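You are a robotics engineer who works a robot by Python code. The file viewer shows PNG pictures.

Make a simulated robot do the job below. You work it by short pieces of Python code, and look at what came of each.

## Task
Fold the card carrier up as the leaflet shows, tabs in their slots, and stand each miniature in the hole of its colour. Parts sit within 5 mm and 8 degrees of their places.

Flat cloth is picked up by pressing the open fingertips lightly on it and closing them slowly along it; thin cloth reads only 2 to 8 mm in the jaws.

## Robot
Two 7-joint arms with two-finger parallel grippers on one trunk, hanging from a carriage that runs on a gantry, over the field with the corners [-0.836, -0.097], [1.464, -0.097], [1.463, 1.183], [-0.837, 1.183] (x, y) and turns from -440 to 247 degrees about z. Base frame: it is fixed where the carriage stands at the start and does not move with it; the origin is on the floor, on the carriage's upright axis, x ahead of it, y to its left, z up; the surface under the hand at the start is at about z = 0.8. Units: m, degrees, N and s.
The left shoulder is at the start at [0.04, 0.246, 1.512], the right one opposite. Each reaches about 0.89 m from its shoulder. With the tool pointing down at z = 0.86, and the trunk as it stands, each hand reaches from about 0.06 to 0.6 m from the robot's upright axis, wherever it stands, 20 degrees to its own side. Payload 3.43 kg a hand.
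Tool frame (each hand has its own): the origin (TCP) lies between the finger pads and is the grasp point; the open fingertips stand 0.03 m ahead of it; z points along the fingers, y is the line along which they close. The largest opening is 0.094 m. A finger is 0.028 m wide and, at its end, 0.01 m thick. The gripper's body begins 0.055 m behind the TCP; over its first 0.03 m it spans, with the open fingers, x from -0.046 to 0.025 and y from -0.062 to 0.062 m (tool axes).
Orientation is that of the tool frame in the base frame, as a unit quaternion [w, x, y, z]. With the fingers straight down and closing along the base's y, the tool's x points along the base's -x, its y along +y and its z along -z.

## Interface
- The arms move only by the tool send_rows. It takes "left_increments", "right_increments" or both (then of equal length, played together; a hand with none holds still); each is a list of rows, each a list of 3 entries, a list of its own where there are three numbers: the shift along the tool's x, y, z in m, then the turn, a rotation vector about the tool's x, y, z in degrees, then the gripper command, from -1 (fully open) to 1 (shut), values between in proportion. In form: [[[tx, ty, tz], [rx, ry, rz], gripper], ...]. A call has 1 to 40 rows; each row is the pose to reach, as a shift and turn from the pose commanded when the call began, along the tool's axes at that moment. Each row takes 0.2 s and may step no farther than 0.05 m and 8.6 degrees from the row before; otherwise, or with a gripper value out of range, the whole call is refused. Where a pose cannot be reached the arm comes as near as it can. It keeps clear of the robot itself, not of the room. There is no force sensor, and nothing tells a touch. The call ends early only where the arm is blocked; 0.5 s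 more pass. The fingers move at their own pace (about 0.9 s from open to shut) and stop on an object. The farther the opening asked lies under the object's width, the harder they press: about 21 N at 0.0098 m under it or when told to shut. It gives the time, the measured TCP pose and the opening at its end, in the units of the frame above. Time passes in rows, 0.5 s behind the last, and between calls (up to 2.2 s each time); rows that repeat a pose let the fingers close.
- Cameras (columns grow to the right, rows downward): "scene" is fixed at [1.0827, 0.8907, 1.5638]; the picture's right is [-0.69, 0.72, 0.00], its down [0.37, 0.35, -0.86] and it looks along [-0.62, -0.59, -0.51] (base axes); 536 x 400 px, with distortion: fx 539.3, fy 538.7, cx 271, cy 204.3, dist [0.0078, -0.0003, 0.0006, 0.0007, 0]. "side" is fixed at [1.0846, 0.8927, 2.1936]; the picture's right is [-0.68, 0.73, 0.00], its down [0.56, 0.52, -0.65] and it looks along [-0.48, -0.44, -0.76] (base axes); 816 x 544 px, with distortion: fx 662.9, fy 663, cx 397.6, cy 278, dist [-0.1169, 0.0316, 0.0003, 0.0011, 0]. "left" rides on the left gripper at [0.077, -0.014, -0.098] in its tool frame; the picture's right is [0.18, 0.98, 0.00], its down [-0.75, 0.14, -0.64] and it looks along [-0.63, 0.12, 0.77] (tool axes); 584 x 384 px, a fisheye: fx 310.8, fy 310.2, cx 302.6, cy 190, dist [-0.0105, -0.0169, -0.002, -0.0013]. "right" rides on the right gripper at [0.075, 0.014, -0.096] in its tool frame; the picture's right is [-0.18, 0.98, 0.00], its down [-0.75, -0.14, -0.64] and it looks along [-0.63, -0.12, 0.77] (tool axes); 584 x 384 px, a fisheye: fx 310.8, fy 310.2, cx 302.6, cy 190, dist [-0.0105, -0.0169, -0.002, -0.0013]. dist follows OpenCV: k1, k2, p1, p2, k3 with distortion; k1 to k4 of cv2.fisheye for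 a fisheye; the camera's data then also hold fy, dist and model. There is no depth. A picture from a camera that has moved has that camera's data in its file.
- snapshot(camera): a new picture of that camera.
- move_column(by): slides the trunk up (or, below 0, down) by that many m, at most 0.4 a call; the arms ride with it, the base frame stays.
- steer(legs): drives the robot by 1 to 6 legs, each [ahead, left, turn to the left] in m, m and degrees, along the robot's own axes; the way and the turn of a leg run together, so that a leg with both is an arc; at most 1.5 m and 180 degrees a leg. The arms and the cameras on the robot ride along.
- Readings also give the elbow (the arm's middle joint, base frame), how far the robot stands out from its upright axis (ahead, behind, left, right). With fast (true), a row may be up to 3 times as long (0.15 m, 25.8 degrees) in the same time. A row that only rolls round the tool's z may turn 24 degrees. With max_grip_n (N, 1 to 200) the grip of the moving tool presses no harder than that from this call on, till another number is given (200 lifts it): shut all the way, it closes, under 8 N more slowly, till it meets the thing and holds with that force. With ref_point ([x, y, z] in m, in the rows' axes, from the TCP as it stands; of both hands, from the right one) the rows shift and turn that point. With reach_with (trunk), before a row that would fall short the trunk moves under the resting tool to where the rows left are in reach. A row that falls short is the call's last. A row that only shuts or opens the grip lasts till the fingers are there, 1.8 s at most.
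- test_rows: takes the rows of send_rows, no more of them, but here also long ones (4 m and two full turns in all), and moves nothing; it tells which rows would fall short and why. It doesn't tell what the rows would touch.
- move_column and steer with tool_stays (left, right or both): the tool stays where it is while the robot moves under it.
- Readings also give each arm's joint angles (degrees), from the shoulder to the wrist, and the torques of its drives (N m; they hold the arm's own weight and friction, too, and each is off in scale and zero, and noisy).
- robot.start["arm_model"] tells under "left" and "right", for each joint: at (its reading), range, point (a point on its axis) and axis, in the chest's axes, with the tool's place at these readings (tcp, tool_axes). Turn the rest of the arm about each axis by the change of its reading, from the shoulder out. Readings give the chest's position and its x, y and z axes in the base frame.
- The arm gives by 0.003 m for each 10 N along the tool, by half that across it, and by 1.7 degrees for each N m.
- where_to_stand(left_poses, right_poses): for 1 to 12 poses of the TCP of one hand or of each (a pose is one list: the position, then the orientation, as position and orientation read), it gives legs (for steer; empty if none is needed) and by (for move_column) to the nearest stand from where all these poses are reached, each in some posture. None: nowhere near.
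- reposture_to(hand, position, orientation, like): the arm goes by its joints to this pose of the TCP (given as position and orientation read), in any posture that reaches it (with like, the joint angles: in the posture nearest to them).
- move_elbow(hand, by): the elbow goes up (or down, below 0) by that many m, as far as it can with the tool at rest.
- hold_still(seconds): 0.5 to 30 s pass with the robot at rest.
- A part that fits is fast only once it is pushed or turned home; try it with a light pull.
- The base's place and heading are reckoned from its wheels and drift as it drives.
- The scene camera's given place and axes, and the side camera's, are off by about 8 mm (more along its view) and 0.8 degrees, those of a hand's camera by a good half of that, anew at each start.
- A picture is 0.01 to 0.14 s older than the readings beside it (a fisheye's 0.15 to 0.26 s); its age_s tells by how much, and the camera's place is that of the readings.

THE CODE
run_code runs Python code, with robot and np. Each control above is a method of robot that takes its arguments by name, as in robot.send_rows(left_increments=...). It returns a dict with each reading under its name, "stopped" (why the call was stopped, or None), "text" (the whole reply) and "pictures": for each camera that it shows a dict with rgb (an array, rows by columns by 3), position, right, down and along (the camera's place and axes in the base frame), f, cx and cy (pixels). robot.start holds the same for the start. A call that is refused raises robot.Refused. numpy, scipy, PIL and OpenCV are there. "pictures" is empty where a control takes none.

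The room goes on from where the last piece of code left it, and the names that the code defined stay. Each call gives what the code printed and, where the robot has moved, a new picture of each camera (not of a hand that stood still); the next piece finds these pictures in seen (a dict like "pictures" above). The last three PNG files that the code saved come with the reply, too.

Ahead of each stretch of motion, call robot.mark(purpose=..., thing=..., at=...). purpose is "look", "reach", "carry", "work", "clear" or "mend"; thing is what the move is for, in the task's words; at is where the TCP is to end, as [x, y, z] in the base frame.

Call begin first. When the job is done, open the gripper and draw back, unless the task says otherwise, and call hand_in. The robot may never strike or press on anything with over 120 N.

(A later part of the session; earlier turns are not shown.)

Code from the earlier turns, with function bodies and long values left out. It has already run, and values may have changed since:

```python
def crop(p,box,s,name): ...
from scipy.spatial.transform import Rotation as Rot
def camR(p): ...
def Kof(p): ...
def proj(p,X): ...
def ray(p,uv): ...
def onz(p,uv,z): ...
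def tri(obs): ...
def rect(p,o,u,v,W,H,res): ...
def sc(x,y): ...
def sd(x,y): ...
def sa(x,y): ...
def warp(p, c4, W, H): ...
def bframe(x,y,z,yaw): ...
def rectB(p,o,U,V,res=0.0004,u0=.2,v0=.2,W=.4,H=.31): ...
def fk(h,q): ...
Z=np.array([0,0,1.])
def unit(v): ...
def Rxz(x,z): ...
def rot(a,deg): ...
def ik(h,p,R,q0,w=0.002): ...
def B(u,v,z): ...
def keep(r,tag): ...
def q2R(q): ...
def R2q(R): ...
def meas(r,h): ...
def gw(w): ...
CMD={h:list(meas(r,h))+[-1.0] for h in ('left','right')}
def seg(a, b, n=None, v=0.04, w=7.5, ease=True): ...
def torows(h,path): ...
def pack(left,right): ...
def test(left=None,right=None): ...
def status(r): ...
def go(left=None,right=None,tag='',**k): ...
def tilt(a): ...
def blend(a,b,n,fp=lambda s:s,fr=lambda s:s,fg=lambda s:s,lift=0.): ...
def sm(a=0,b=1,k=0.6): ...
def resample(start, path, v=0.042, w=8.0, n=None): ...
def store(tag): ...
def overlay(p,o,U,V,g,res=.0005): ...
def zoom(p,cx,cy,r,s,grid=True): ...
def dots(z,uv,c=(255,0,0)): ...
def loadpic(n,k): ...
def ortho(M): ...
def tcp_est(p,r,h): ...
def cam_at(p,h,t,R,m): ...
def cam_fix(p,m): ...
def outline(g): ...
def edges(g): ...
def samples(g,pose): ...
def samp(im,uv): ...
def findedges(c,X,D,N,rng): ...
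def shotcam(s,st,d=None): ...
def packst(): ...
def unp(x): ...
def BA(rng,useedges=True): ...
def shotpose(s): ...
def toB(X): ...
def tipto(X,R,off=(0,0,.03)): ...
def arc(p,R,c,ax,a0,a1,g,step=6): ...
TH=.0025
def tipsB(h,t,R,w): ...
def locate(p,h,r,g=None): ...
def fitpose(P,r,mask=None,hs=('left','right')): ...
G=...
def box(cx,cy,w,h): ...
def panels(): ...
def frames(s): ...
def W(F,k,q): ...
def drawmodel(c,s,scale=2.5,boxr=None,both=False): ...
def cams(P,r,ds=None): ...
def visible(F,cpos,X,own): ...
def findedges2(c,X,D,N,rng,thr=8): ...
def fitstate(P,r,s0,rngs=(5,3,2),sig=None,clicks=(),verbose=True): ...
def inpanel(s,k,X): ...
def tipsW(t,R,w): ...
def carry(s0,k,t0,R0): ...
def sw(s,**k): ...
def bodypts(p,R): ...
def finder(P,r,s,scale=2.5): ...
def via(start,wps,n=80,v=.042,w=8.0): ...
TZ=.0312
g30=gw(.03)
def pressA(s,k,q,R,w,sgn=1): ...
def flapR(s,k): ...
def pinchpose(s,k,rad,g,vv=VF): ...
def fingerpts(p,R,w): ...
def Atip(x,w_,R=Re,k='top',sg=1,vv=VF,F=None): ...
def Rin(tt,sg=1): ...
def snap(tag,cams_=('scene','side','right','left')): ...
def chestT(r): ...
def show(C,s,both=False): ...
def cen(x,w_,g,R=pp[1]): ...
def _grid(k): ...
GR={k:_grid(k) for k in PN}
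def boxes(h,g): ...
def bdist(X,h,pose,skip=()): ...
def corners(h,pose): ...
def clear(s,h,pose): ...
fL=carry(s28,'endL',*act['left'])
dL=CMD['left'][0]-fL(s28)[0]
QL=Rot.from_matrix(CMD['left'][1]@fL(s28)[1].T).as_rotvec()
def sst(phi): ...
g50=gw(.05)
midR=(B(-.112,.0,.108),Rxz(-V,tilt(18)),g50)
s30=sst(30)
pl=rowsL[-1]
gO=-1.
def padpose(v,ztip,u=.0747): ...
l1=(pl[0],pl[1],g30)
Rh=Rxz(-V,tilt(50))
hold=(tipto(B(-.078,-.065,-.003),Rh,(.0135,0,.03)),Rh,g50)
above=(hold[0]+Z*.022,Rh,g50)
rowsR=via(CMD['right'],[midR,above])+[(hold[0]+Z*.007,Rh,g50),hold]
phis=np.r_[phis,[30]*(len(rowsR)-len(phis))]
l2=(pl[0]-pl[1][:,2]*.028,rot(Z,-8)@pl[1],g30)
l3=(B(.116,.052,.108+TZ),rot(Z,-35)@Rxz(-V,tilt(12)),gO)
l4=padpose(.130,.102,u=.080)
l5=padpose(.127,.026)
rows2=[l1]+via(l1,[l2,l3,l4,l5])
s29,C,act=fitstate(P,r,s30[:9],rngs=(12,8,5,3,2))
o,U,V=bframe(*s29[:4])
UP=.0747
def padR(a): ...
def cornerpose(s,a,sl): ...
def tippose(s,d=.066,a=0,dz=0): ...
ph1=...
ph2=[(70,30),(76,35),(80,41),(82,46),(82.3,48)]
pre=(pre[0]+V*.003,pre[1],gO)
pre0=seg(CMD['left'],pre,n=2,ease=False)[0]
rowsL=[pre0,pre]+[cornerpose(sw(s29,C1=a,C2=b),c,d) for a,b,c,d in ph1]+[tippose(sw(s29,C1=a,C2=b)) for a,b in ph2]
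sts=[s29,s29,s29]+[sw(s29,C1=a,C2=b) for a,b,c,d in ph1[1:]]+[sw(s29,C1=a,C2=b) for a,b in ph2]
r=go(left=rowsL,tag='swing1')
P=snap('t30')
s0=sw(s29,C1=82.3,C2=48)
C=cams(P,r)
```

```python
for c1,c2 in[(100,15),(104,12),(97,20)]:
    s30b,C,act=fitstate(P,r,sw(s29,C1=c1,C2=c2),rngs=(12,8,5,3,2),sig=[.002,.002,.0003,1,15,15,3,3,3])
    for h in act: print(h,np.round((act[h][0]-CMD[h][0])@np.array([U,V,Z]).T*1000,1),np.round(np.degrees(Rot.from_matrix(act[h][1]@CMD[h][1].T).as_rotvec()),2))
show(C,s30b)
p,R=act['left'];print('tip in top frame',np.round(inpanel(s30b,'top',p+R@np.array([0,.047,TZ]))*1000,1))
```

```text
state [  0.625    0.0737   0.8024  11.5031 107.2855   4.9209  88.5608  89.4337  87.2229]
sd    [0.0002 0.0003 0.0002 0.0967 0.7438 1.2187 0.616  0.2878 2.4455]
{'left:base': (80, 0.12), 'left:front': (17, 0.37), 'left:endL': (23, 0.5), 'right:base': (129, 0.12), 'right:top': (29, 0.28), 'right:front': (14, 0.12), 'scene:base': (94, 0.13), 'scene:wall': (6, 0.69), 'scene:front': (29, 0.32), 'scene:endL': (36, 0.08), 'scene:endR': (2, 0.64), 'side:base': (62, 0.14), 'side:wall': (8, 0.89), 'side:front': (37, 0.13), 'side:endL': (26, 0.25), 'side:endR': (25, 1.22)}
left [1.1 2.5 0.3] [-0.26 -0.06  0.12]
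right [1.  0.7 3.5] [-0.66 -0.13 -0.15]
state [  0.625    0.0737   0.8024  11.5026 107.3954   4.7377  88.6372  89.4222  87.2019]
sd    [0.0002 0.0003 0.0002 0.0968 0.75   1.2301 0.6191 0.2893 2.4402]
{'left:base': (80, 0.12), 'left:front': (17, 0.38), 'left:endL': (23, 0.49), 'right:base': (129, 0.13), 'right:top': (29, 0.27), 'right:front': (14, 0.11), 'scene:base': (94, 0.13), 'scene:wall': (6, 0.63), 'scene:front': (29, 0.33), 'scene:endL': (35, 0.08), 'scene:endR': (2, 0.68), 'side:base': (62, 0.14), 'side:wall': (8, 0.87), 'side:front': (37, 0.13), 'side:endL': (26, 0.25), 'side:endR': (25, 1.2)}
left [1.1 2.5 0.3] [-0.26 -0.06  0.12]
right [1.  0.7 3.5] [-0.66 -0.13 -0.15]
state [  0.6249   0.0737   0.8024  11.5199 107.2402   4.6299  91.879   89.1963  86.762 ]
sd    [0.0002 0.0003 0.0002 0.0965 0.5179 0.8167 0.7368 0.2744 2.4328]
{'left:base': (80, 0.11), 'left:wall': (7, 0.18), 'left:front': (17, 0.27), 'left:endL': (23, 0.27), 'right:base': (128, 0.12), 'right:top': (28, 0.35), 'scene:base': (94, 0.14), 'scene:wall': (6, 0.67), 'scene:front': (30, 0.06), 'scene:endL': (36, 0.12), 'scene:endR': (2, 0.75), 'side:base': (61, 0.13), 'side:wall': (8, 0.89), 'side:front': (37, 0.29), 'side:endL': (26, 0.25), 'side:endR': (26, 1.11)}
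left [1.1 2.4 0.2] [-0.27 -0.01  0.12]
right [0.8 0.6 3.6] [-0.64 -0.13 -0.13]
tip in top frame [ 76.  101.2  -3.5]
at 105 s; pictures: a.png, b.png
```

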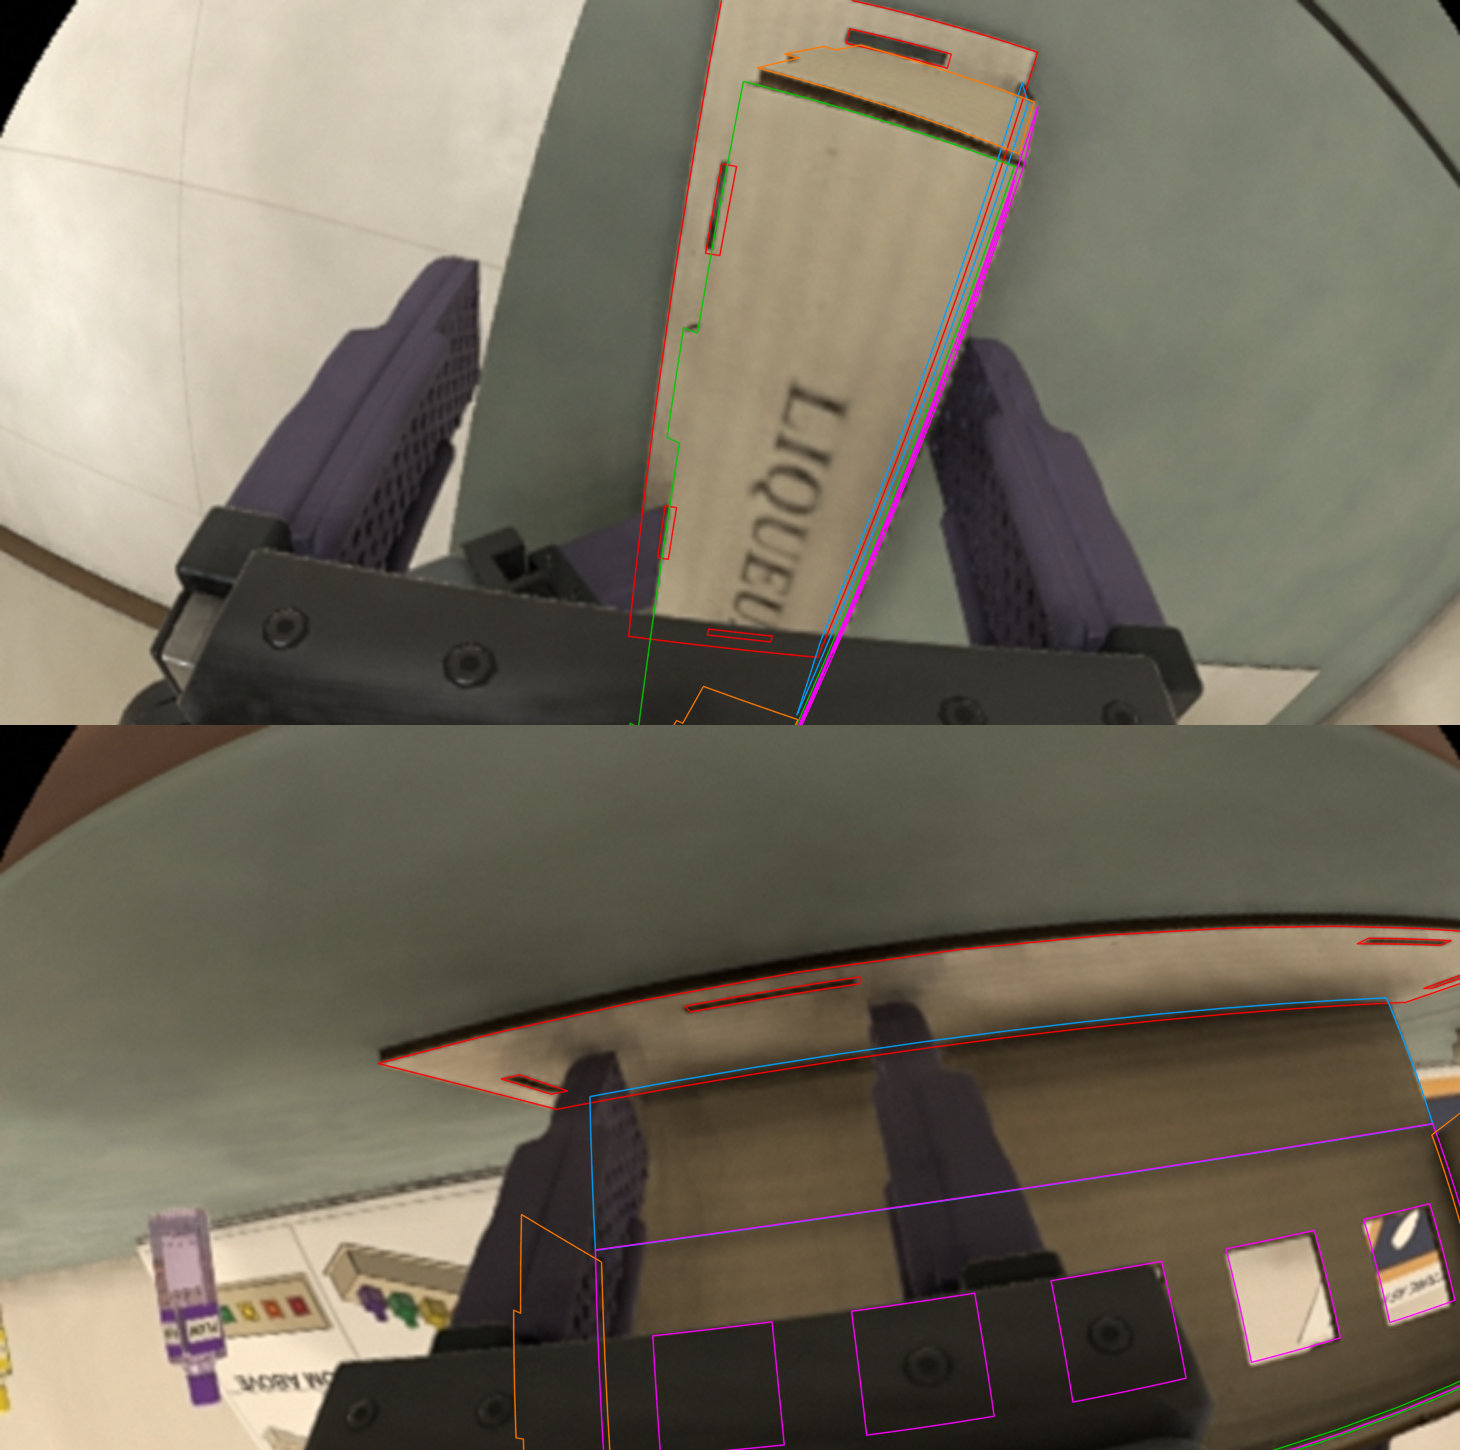

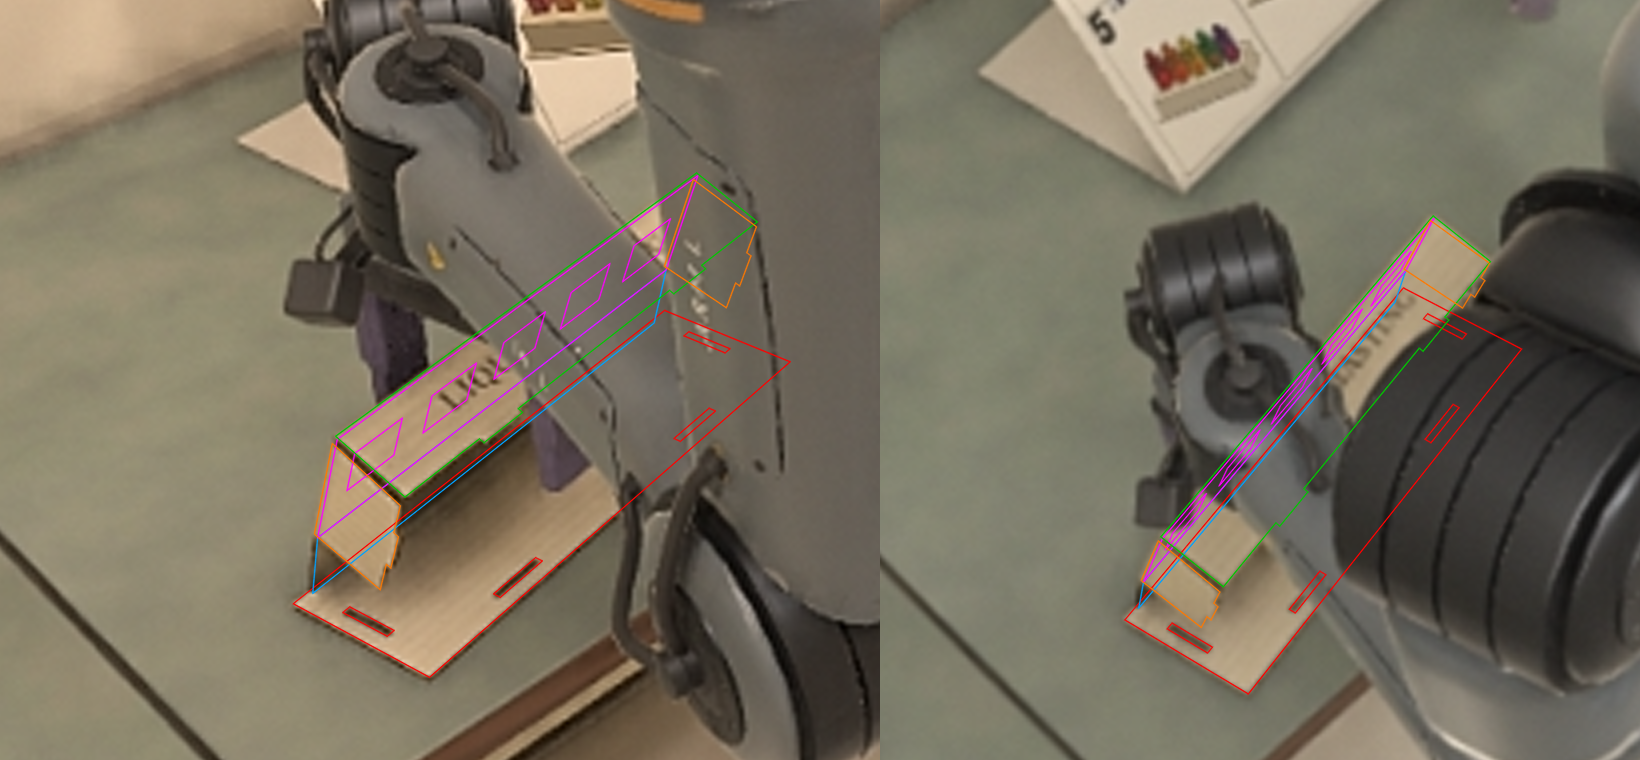

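```python
s31=sw(s30b,C1=107.3,C2=4.7,C3=90,CL=89.4,CR=89.1)
o,U,V=bframe(*s31[:4])
offL=U*.001+V*.0022
def lidpose(s,lead,d,u,w,g=None):
    R=Rxz(U,tilt(s[4]+s[5]-90+lead));F=frames(s)
    if lead>=0: X=W(F,'top',[u,G['Hw']+G['Wt'],-TH])[0]+R[:,2]*(G['Wt']-d)
    else: X=W(F,'top',[u,G['Hw']+d,-TH])[0]
    return (X-R@np.array([0,w/2,TZ])-offL,R,gw(w) if g is None else g)
WC=G['He']+G['tl']+TH/2;g70=gw(.07);UC=.126;DC=.044
sc=sw(s31,C1=97,C2=4)
cl=lidpose(sc,0,DC,UC,WC,g70)
plan=[(sw(s31,C1=105,C2=4.5),-13,.059,.077,.094,gO),(sw(s31,C1=101,C2=4.2),-2,.062,.083,.094,g70),(sw(s31,C1=97,C2=4),3,.059,.100,.086,g70),(sw(s31,C1=93.5,C2=3.7),5,.051,.118,.074,g70)]
rowsL=[lidpose(*a) for a in plan]+[cl,(cl[0],cl[1],1.)]
sts=[a[0] for a in plan]+[sw(sc,C1=92),sc]
ws=[a[4] for a in plan]+[.07,WC]
print(np.round(toB(CMD['left'][0])*1000,1))
for s,a,w_ in zip(sts,rowsL,ws):
    print(np.round(s[4:6]),np.round(toB(a[0])*1000,1),round(np.degrees(np.arcsin(a[1][:,2]@V)),1),clear(s,'left',(a[0]+offL,a[1],gw(w_))))
fold=[(92,11),(86,20),(79,31),(72,43),(65,55),(58,67),(52,78),(48,85),(47,88)]
rowsF=[lidpose(sw(sc,C1=a,C2=b),0,DC,UC,WC,1.) for a,b in fold]
for (a,b),q in zip(fold,rowsF):
    s=sw(sc,C1=a,C2=b);F=frames(s);d=bdist(np.vstack([W(F,k,GR[k]) for k in('front','endR','top')]),'right',(act['right'][0],act['right'][1],g50));m=min(d,key=d.get)
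    print(a,b,np.round(toB(q[0])*1000,1),'to right hand %s %.0f'%(m,d[m]*1000-1),clear(s,'left',(q[0]+offL,q[1],gw(WC))).split('|')[1])
test(left=rowsL+rowsF)
print(r['left_elbow'])
```

```text
[ 74.8 -81.8 125.5]
[105.   4.] [ 76.  -82.6 123.9] 6.5 top/tip+ 0 front/tip+ 5 endL/tip+ 37 | table 89
[101.   4.] [ 82.  -78.7 122.7] 13.2 top/tip+ 0 front/tip+ 1 endL/tip+ 31 | table 82
[97.  4.] [ 99.  -65.9 121.7] 14.0 front/tip+ -0 top/tip+ -0 endL/tip+ 14 | table 81
[94.  4.] [117.  -50.4 117.5] 12.2 front/fin+ -0 top/fin+ -0 endL/fin+ 0 | table 80
[92.  4.] [125.  -44.3 112.9] 11.0 front/fin+ 0 top/fin+ 0 endL/fin+ 0 | table 76
[97.  4.] [125.  -44.3 112.9] 11.0 endL/tip- -1 front/fin+ -0 top/fin+ -0 | table 79
92 11 [125.  -42.8 111.9] to right hand fin- 17  table 77
86 20 [125.  -41.6 109.7] to right hand fin- 21  table 73
79 31 [125.  -40.7 105.8] to right hand tip- 22  table 68
72 43 [125.  -40.7 100.1] to right hand tip- 24  table 60
65 55 [125.  -40.5  93.3] to right hand fin- 25  table 52
58 67 [125.  -40.1  85.5] to right hand tip- 24  table 43
52 78 [125.  -40.2  77.2] to right hand fin- 22  table 34
48 85 [125.  -40.   71.7] to right hand fin+ 19  table 28
47 88 [125.  -40.8  68.8] to right hand fin+ 16  table 25
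every row is in reach
[0.7683, 0.5153, 1.0915]
at 105 s; pictures: scene, side
```

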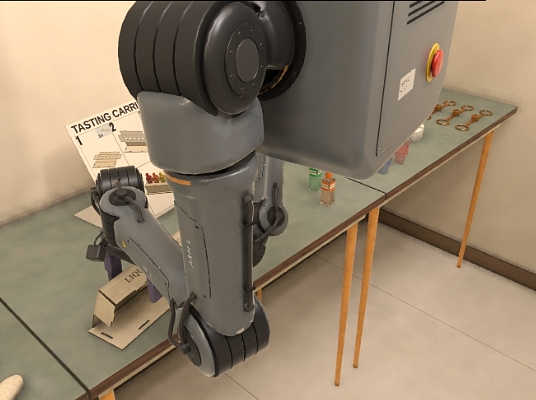

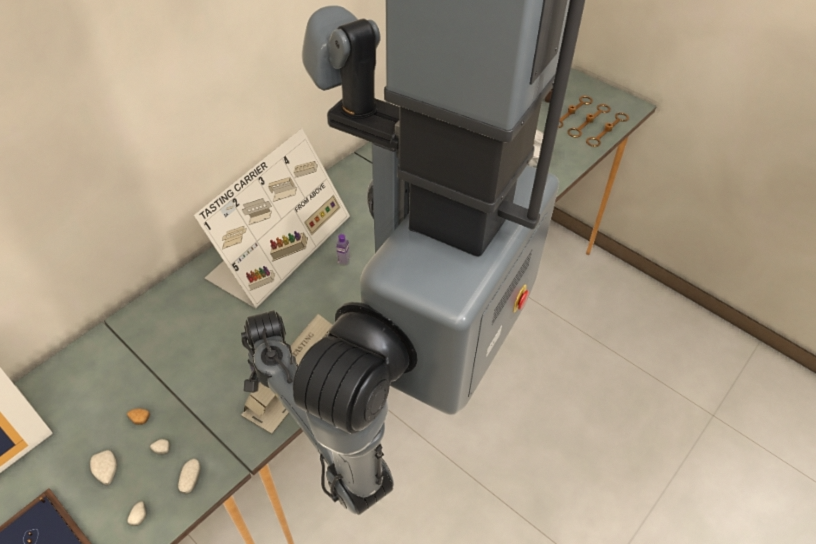

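```python
robot.mark(purpose='mend',thing='top of the card carrier',at=cl[0].tolist())
r=go(left=rowsL,tag='clampL')
P=snap('t32')
s32,C,act=fitstate(P,r,sc,rngs=(10,8,5,3,2),sig=[.002,.002,.0003,1,15,15,3,3,3])
show(C,s32)
p,R=act['left'];print('A tip in top frame',np.round(inpanel(s32,'top',p+R@np.array([0,r['left_width']/2,TZ]))*1000,1),'tilt',np.degrees(np.arcsin(R[:,2]@V)),np.round(np.array([U,V,Z])@(p-CMD['left'][0])*1000,1))
```

```text
left p [0.7386 0.1412 0.9153] err mm [ 0.1 -0.9 -0. ] rot [ 0.   0.2 -0. ] w 0.049 q [-4.4, 7.2, -20.7, 103.6, -21.7, -86.4, -46.9] tq [7.63, -1.9, 0.84, 9.14, 0.09, 0.23, -0.03]
right p [0.5316 0.1328 0.8324] err mm [-0.8 -1.3  3.4] rot [-0.6 -0.2 -0.1] w 0.0497 q [52.8, 13.8, -143.5, 88.1, 38.7, -74.9, 104.9] tq [11.02, 0.76, 2.49, 3.31, 0.13, 0.14, -0.08]
t 107.7 stopped None chest [0.5397, 0.5098, 1.4322]
["left joints allow a turn about the tool's z of: [260.0, -320.0]"]
state [ 0.6259  0.074   0.8025 11.9204 96.9188  5.028  89.6128 89.7108 86.3893]
sd    [0.0002 0.0004 0.0002 0.1385 0.5766 0.908  0.5202 0.4716 2.6427]
{'left:base': (54, 0.12), 'left:wall': (8, 0.29), 'left:front': (9, 0.64), 'left:endL': (16, 0.2), 'right:base': (123, 0.09), 'right:top': (9, 0.09), 'right:front': (15, 0.03), 'scene:base': (56, 0.1), 'scene:wall': (7, 0.41), 'scene:front': (18, 0.08), 'scene:endL': (24, 0.19), 'side:base': (43, 0.12), 'side:wall': (2, 1.03), 'side:front': (58, 0.06), 'side:endR': (13, 1.25)}
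A tip in top frame [124.8  89.4  -3.4] tilt 10.98311795194352 [0.9 0.9 0.4]
at 108 s; pictures: scene, left, side, a.png, b.png
```

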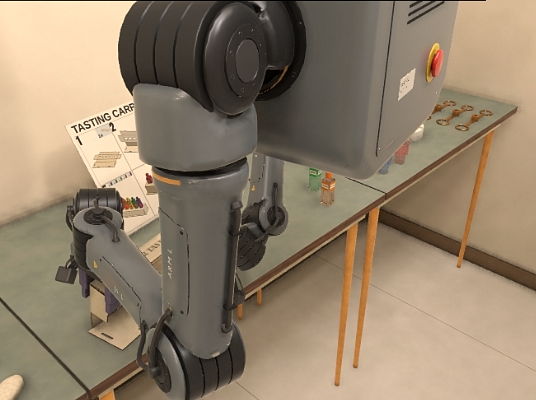

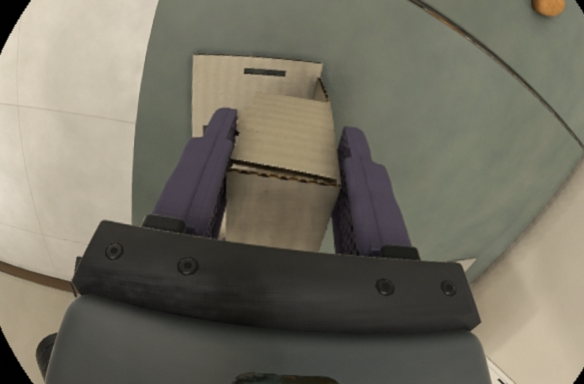

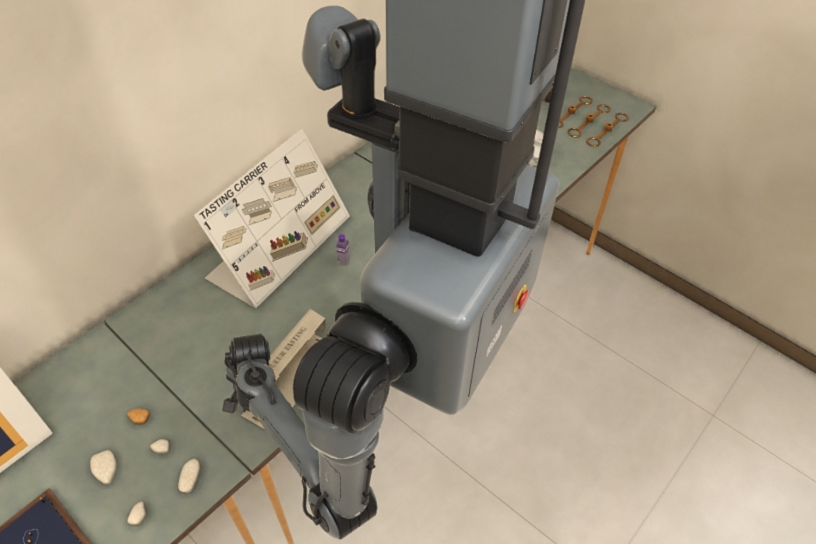

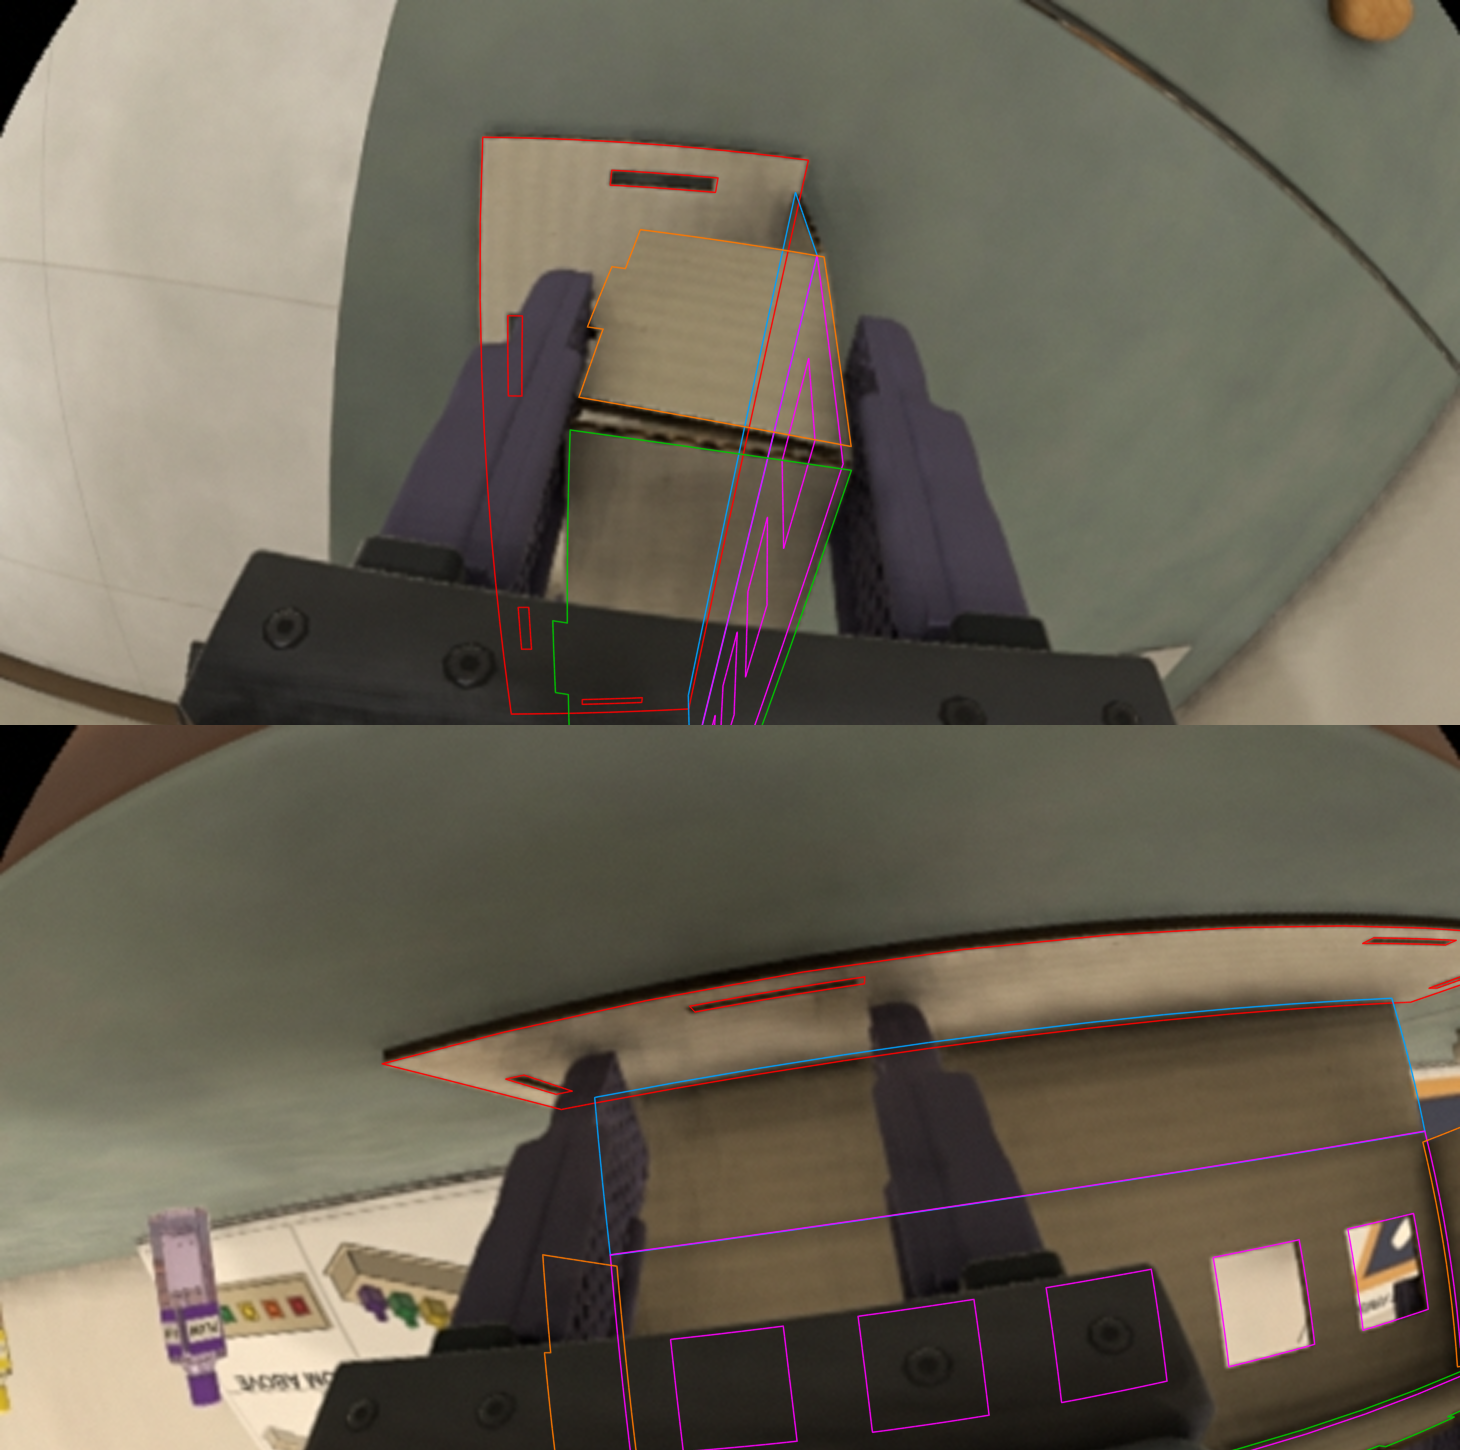

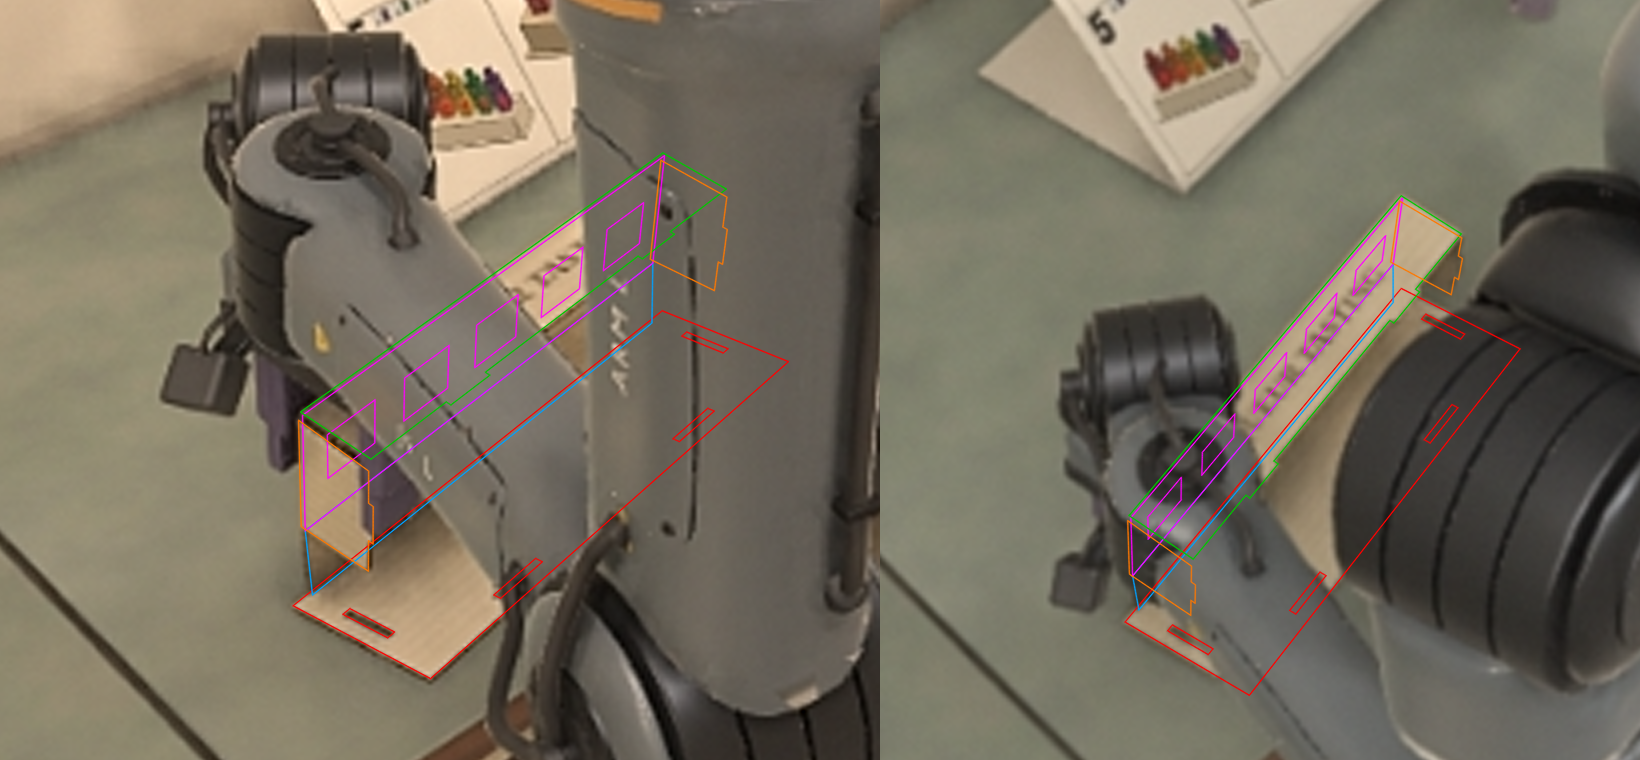

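```python
o,U,V=bframe(*s32[:4])
fT=carry(s32,'top',*CMD['left'][:2])
fold=[(93,11),(87,20),(80,31),(73,43),(66,55),(59,67),(53,78),(49,85),(48,87.5)]
rowsF=[]
for i,(a,b) in enumerate(fold):
    p,R,g=fT(sw(s32,C1=a,C2=b));rowsF.append((p+Z*.0003*min(1,(i+1)/3),R,1.))
robot.mark(purpose='work',thing='top of the card carrier',at=rowsF[-1][0].tolist())
r=go(left=rowsF,tag='foldC2')
P=snap('t33')
s33,C,act=fitstate(P,r,sw(s32,C1=48,C2=87.5,CR=89),rngs=(10,8,5,3,2),sig=[.002,.002,.0003,1,15,15,3,3,3])
show(C,s33)
p,R=act['left'];print('A tip in top frame',np.round(inpanel(s33,'top',p+R@np.array([0,r['left_width']/2,TZ]))*1000,1),'tilt',np.degrees(np.arcsin(R[:,2]@V)),np.round(np.array([U,V,Z])@(p-CMD['left'][0])*1000,1),r['left_elbow'])
```

```text
left p [0.7393 0.1378 0.8737] err mm [ 0.  -0.9  1.8] rot [-0.8  0.7  0.2] w 0.049 q [17.6, 33.4, -84.0, 97.4, 42.6, -53.0, -41.7] tq [6.14, 3.23, 3.42, 5.07, 0.19, -0.45, -0.41]
right p [0.5314 0.1324 0.8324] err mm [-1.  -1.7  3.4] rot [-0.5 -0.1 -0.1] w 0.0497 q [52.8, 13.8, -143.5, 88.1, 38.7, -74.9, 104.9] tq [10.87, 1.1, 2.23, 3.13, 0.1, 0.13, -0.01]
t 109.8 stopped None chest [0.5395, 0.5096, 1.4322]
["left joints allow a turn about the tool's z of: [240.0, -220.0]"]
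state [ 0.6243  0.0692  0.8024 10.0717 57.7768 79.7201 88.935  89.3418 83.4097]
sd    [0.0002 0.0003 0.0002 0.1072 0.4673 0.5435 0.6575 0.4472 1.5919]
{'left:base': (66, 0.15), 'left:wall': (11, 0.38), 'left:front': (11, 0.37), 'left:endL': (30, 0.22), 'right:base': (129, 0.13), 'right:wall': (3, 1.56), 'right:top': (8, 0.35), 'right:front': (22, 0.08), 'scene:base': (11, 0.13), 'scene:wall': (1, 2.02), 'scene:front': (21, 0.37), 'scene:endL': (8, 0.9), 'scene:endR': (8, 0.8), 'side:base': (35, 0.07), 'side:wall': (11, 0.25), 'side:top': (84, 0.32), 'side:front': (34, 0.14), 'side:endL': (19, 0.29), 'side:endR': (10, 0.51)}
A tip in top frame [126.   89.1  -2.6] tilt 45.089725548222454 [-0.5  1.4  2.8] [0.9633, 0.4631, 1.1482]
at 110 s; pictures: scene, left, side, a.png, b.png
```

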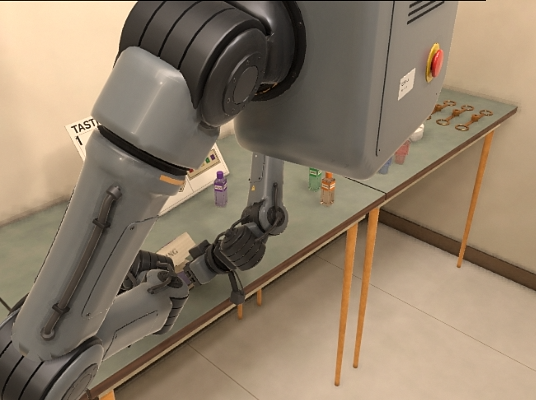

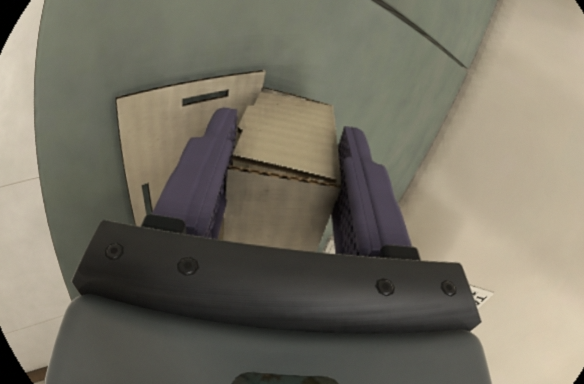

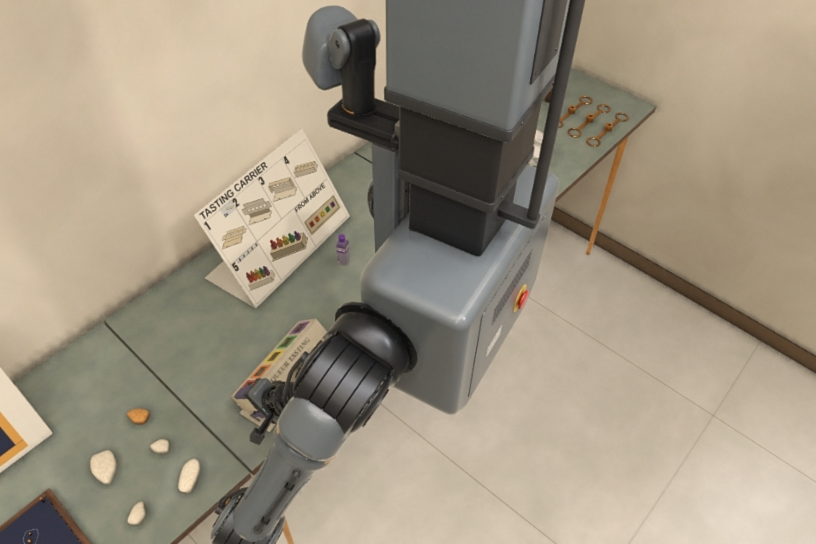

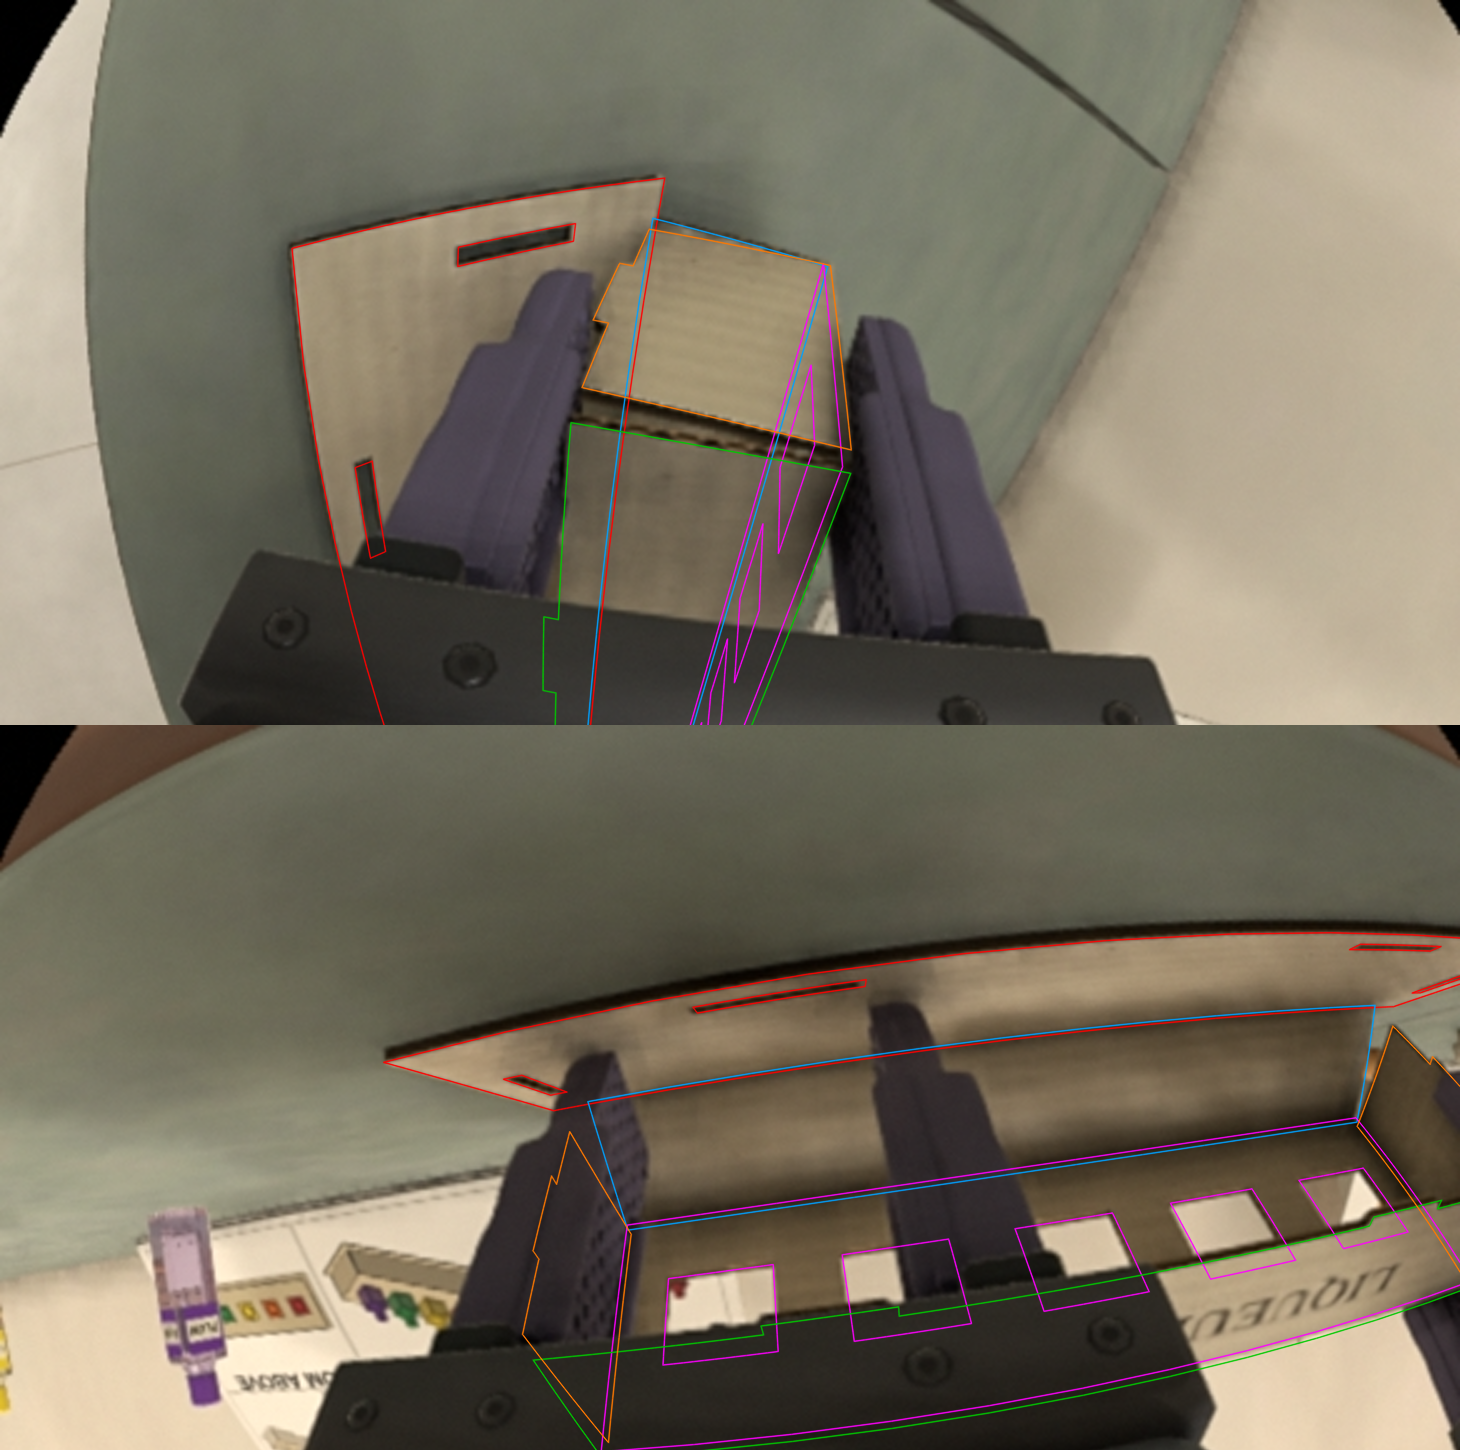

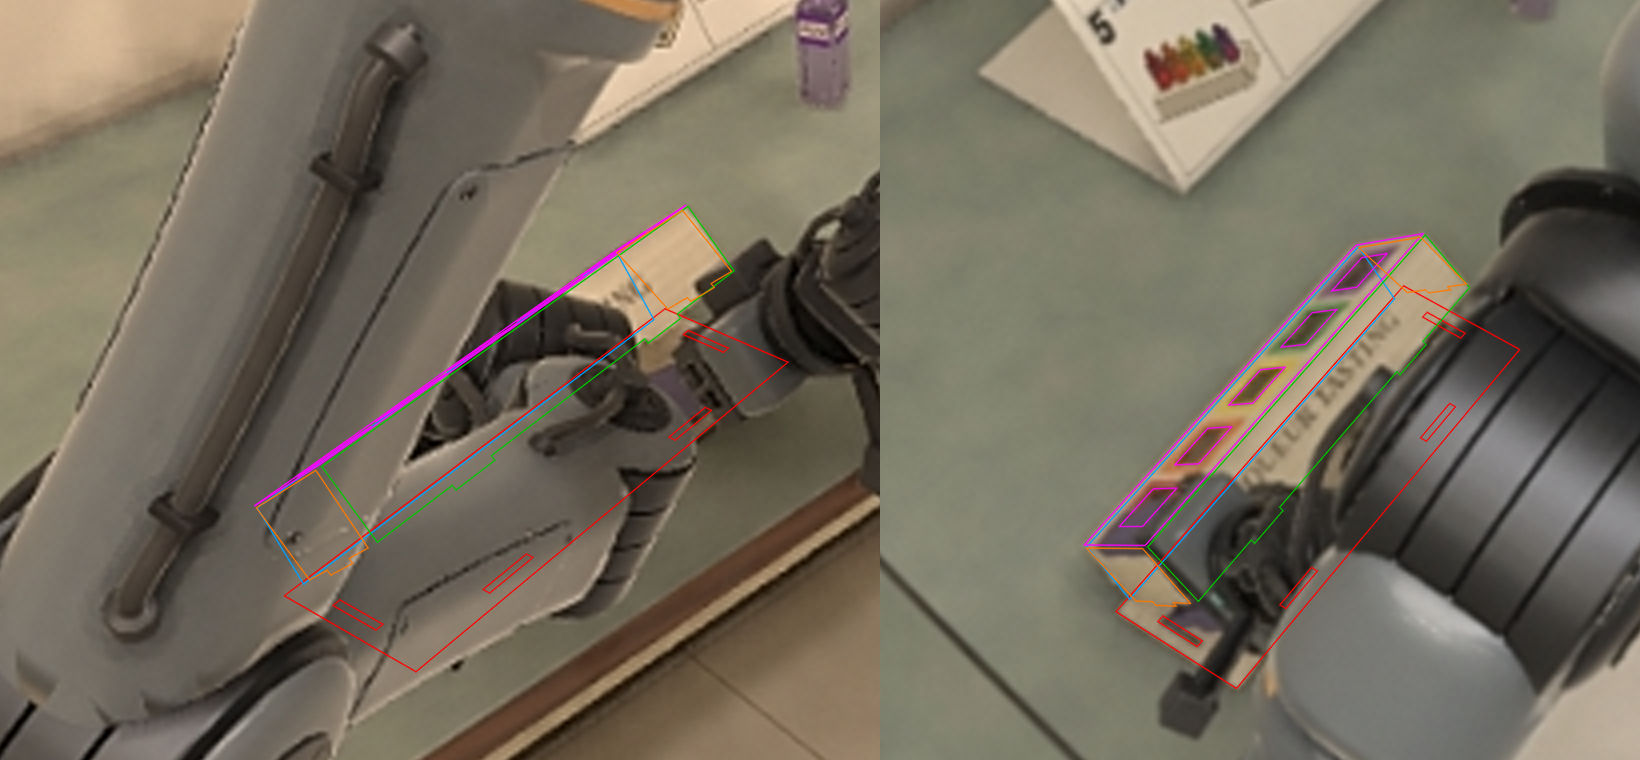

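```python
s33=sw(s33,CR=89.)
o,U,V=bframe(*s33[:4])
fT=carry(s33,'top',*act['left']);offL=U*.0005+V*.0012+Z*.0009
p0,R0,_=fT(s33);dL=CMD['left'][0]-(p0-offL);QL=Rot.from_matrix(CMD['left'][1]@R0.T).as_rotvec()
sws=[(61,76),(67,69),(72,63),(73,62),(75,62),(79,62.5),(83,63.3),(85.5,64)]
rowsL=[]
for i,(a,b) in enumerate(sws):
    t=min(1,(i+1)/3);p,R,g=fT(sw(s33,C1=a,C2=b));rowsL.append((p-offL+dL*(1-t),Rot.from_rotvec(QL*(1-t)).as_matrix()@R,1.))
h0=tuple(CMD['right']);Rv=Rxz(-V,tilt(50))
view=(B(-.158,-.150,.046),Rv,gO)
rowsR=[h0,h0,(h0[0]+Z*.006,h0[1],g50),(h0[0]+Z*.011-V*.014,h0[1],g50),(h0[0]+Z*.013-V*.042-U*.004,h0[1],g50),(h0[0]+Z*.015-V*.062-U*.030,Rv,gO),(view[0]+U*.016+V*.002,Rv,gO),view]
for (a,b),q,qr in zip(sws,rowsL,rowsR):
    s=sw(s33,C1=a,C2=b);print(a,b,np.round(toB(q[0])*1000,1),clear(s,'left',(q[0],q[1],gw(WC))).split('|')[1],'| R:',clear(s,'right',(qr[0]+Z*.0015,qr[1],qr[2])))
test(left=rowsL,right=rowsR)
print(r['right_elbow'])
```

```text
61 76 [125.  -50.2  72. ]  table 29 | R: base/tip+ -1 front/fin+ 16 endR/fin- 16 | table 0
67 69 [124.7 -53.7  75.9]  table 33 | R: base/tip+ -1 endR/fin- 15 front/fin+ 16 | table 0
72 63 [124.4 -56.7  79.2]  table 36 | R: base/tip- 3 endR/fin- 10 front/fin+ 12 | table 6
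73 62 [124.4 -57.4  79.4]  table 36 | R: base/tip+ 8 front/fin+ 17 endR/fin- 18 | table 11
75 62 [124.4 -60.2  77.4]  table 34 | R: base/tip- 18 front/tip+ 30 endR/tip- 33 | table 13
79 62.5 [124.4 -65.9  72.5]  table 29 | R: front/tip+ 33 base/tip+ 35 endR/tip- 45 | table 15
83 63.3 [124.4 -71.3  66.7]  table 23 | R: front/tip+ 29 base/tip+ 42 endR/tip+ 49 | table 19
85.5 64 [124.4 -74.5  62.6]  table 20 | R: front/tip+ 29 endR/tip+ 38 base/tip+ 44 | table 19
every row is in reach
[0.2948, 0.1581, 1.2081]
at 110 s; pictures: scene, side
```

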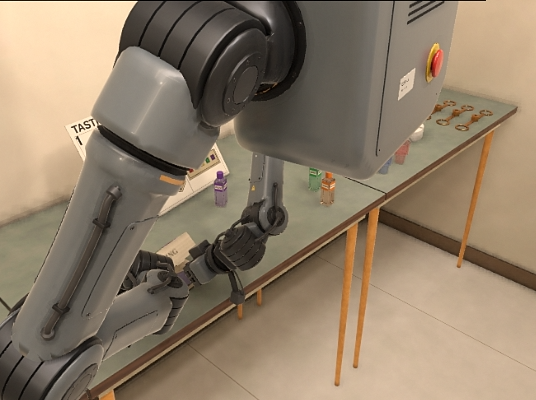

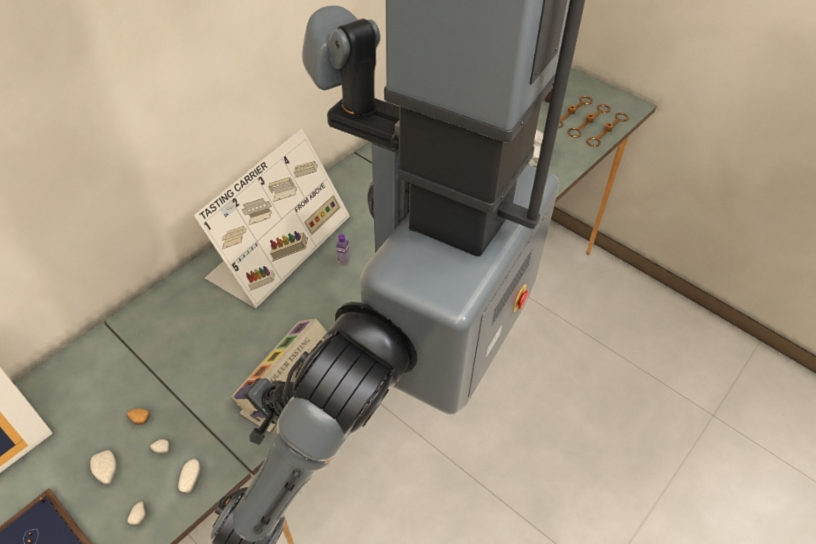

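```python
robot.mark(purpose='work',thing='top of the card carrier',at=rowsL[-1][0].tolist())
r=go(left=rowsL,right=rowsR,tag='swing2')
P=snap('t34')
s34,C,act=fitstate(P,r,np.r_[sw(s33,C1=85.5,C2=64),0],rngs=(12,8,5,3,2),sig=[.01,.01,.0005,3,15,15,3,3,5,3])
show(C,s34)
p,R=act['left'];print('A tip in top frame',np.round(inpanel(s34,'top',p+R@np.array([0,r['left_width']/2,TZ]))*1000,1),'tilt',np.degrees(np.arcsin(R[:,2]@V)),np.round(np.array([U,V,Z])@(p-CMD['left'][0])*1000,1),r['left_elbow'])
```

```text
left p [0.7335 0.1622 0.8649] err mm [-0.3 -2.  -0.2] rot [-0.3 -0.1  0. ] w 0.049 q [14.7, 29.5, -92.4, 90.1, 63.5, -39.3, -48.9] tq [5.4, 1.67, 2.1, 5.89, 0.28, 0.08, -0.08]
right p [0.4442 0.1885 0.8492] err mm [ 1.7 -0.7  0.8] rot [-0.  -0.   0.2] w 0.094 q [-21.5, 26.6, -52.5, 100.8, 48.1, -24.4, 20.1] tq [0.38, 2.32, -0.54, 6.98, 0.43, 0.7, -0.08]
t 114.2 stopped None chest [0.54, 0.51, 1.4318]
["left joints allow a turn about the tool's z of: [150.0, -270.0]", "right joints allow a turn about the tool's z of: [180.0, -210.0]"]
state [ 0.6244  0.0695  0.8023 10.3902 82.0872 68.1267 88.3522 89.365  79.825  -0.3223]
sd    [0.0002 0.0004 0.0003 0.1054 0.4101 0.5252 0.6917 0.3994 1.9324 0.2563]
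{'left:base': (51, 0.08), 'left:wall': (4, 0.81), 'left:front': (11, 0.2), 'left:endL': (31, 0.17), 'right:base': (123, 0.1), 'right:wall': (1, 1.55), 'right:front': (47, 0.08), 'scene:base': (43, 0.12), 'scene:top': (45, 0.55), 'scene:front': (40, 0.21), 'scene:endR': (10, 0.72), 'side:base': (38, 0.11), 'side:wall': (14, 0.3), 'side:top': (77, 0.1), 'side:front': (8, 0.26), 'side:endL': (22, 0.33), 'side:endR': (5, 0.78)}
A tip in top frame [126.2  89.7  -2.6] tilt 57.45851666379835 [ 0.7  1.6 -0.1] [0.9423, 0.4713, 1.13]
at 114 s; pictures: scene, right, left, side, a.png, b.png
```

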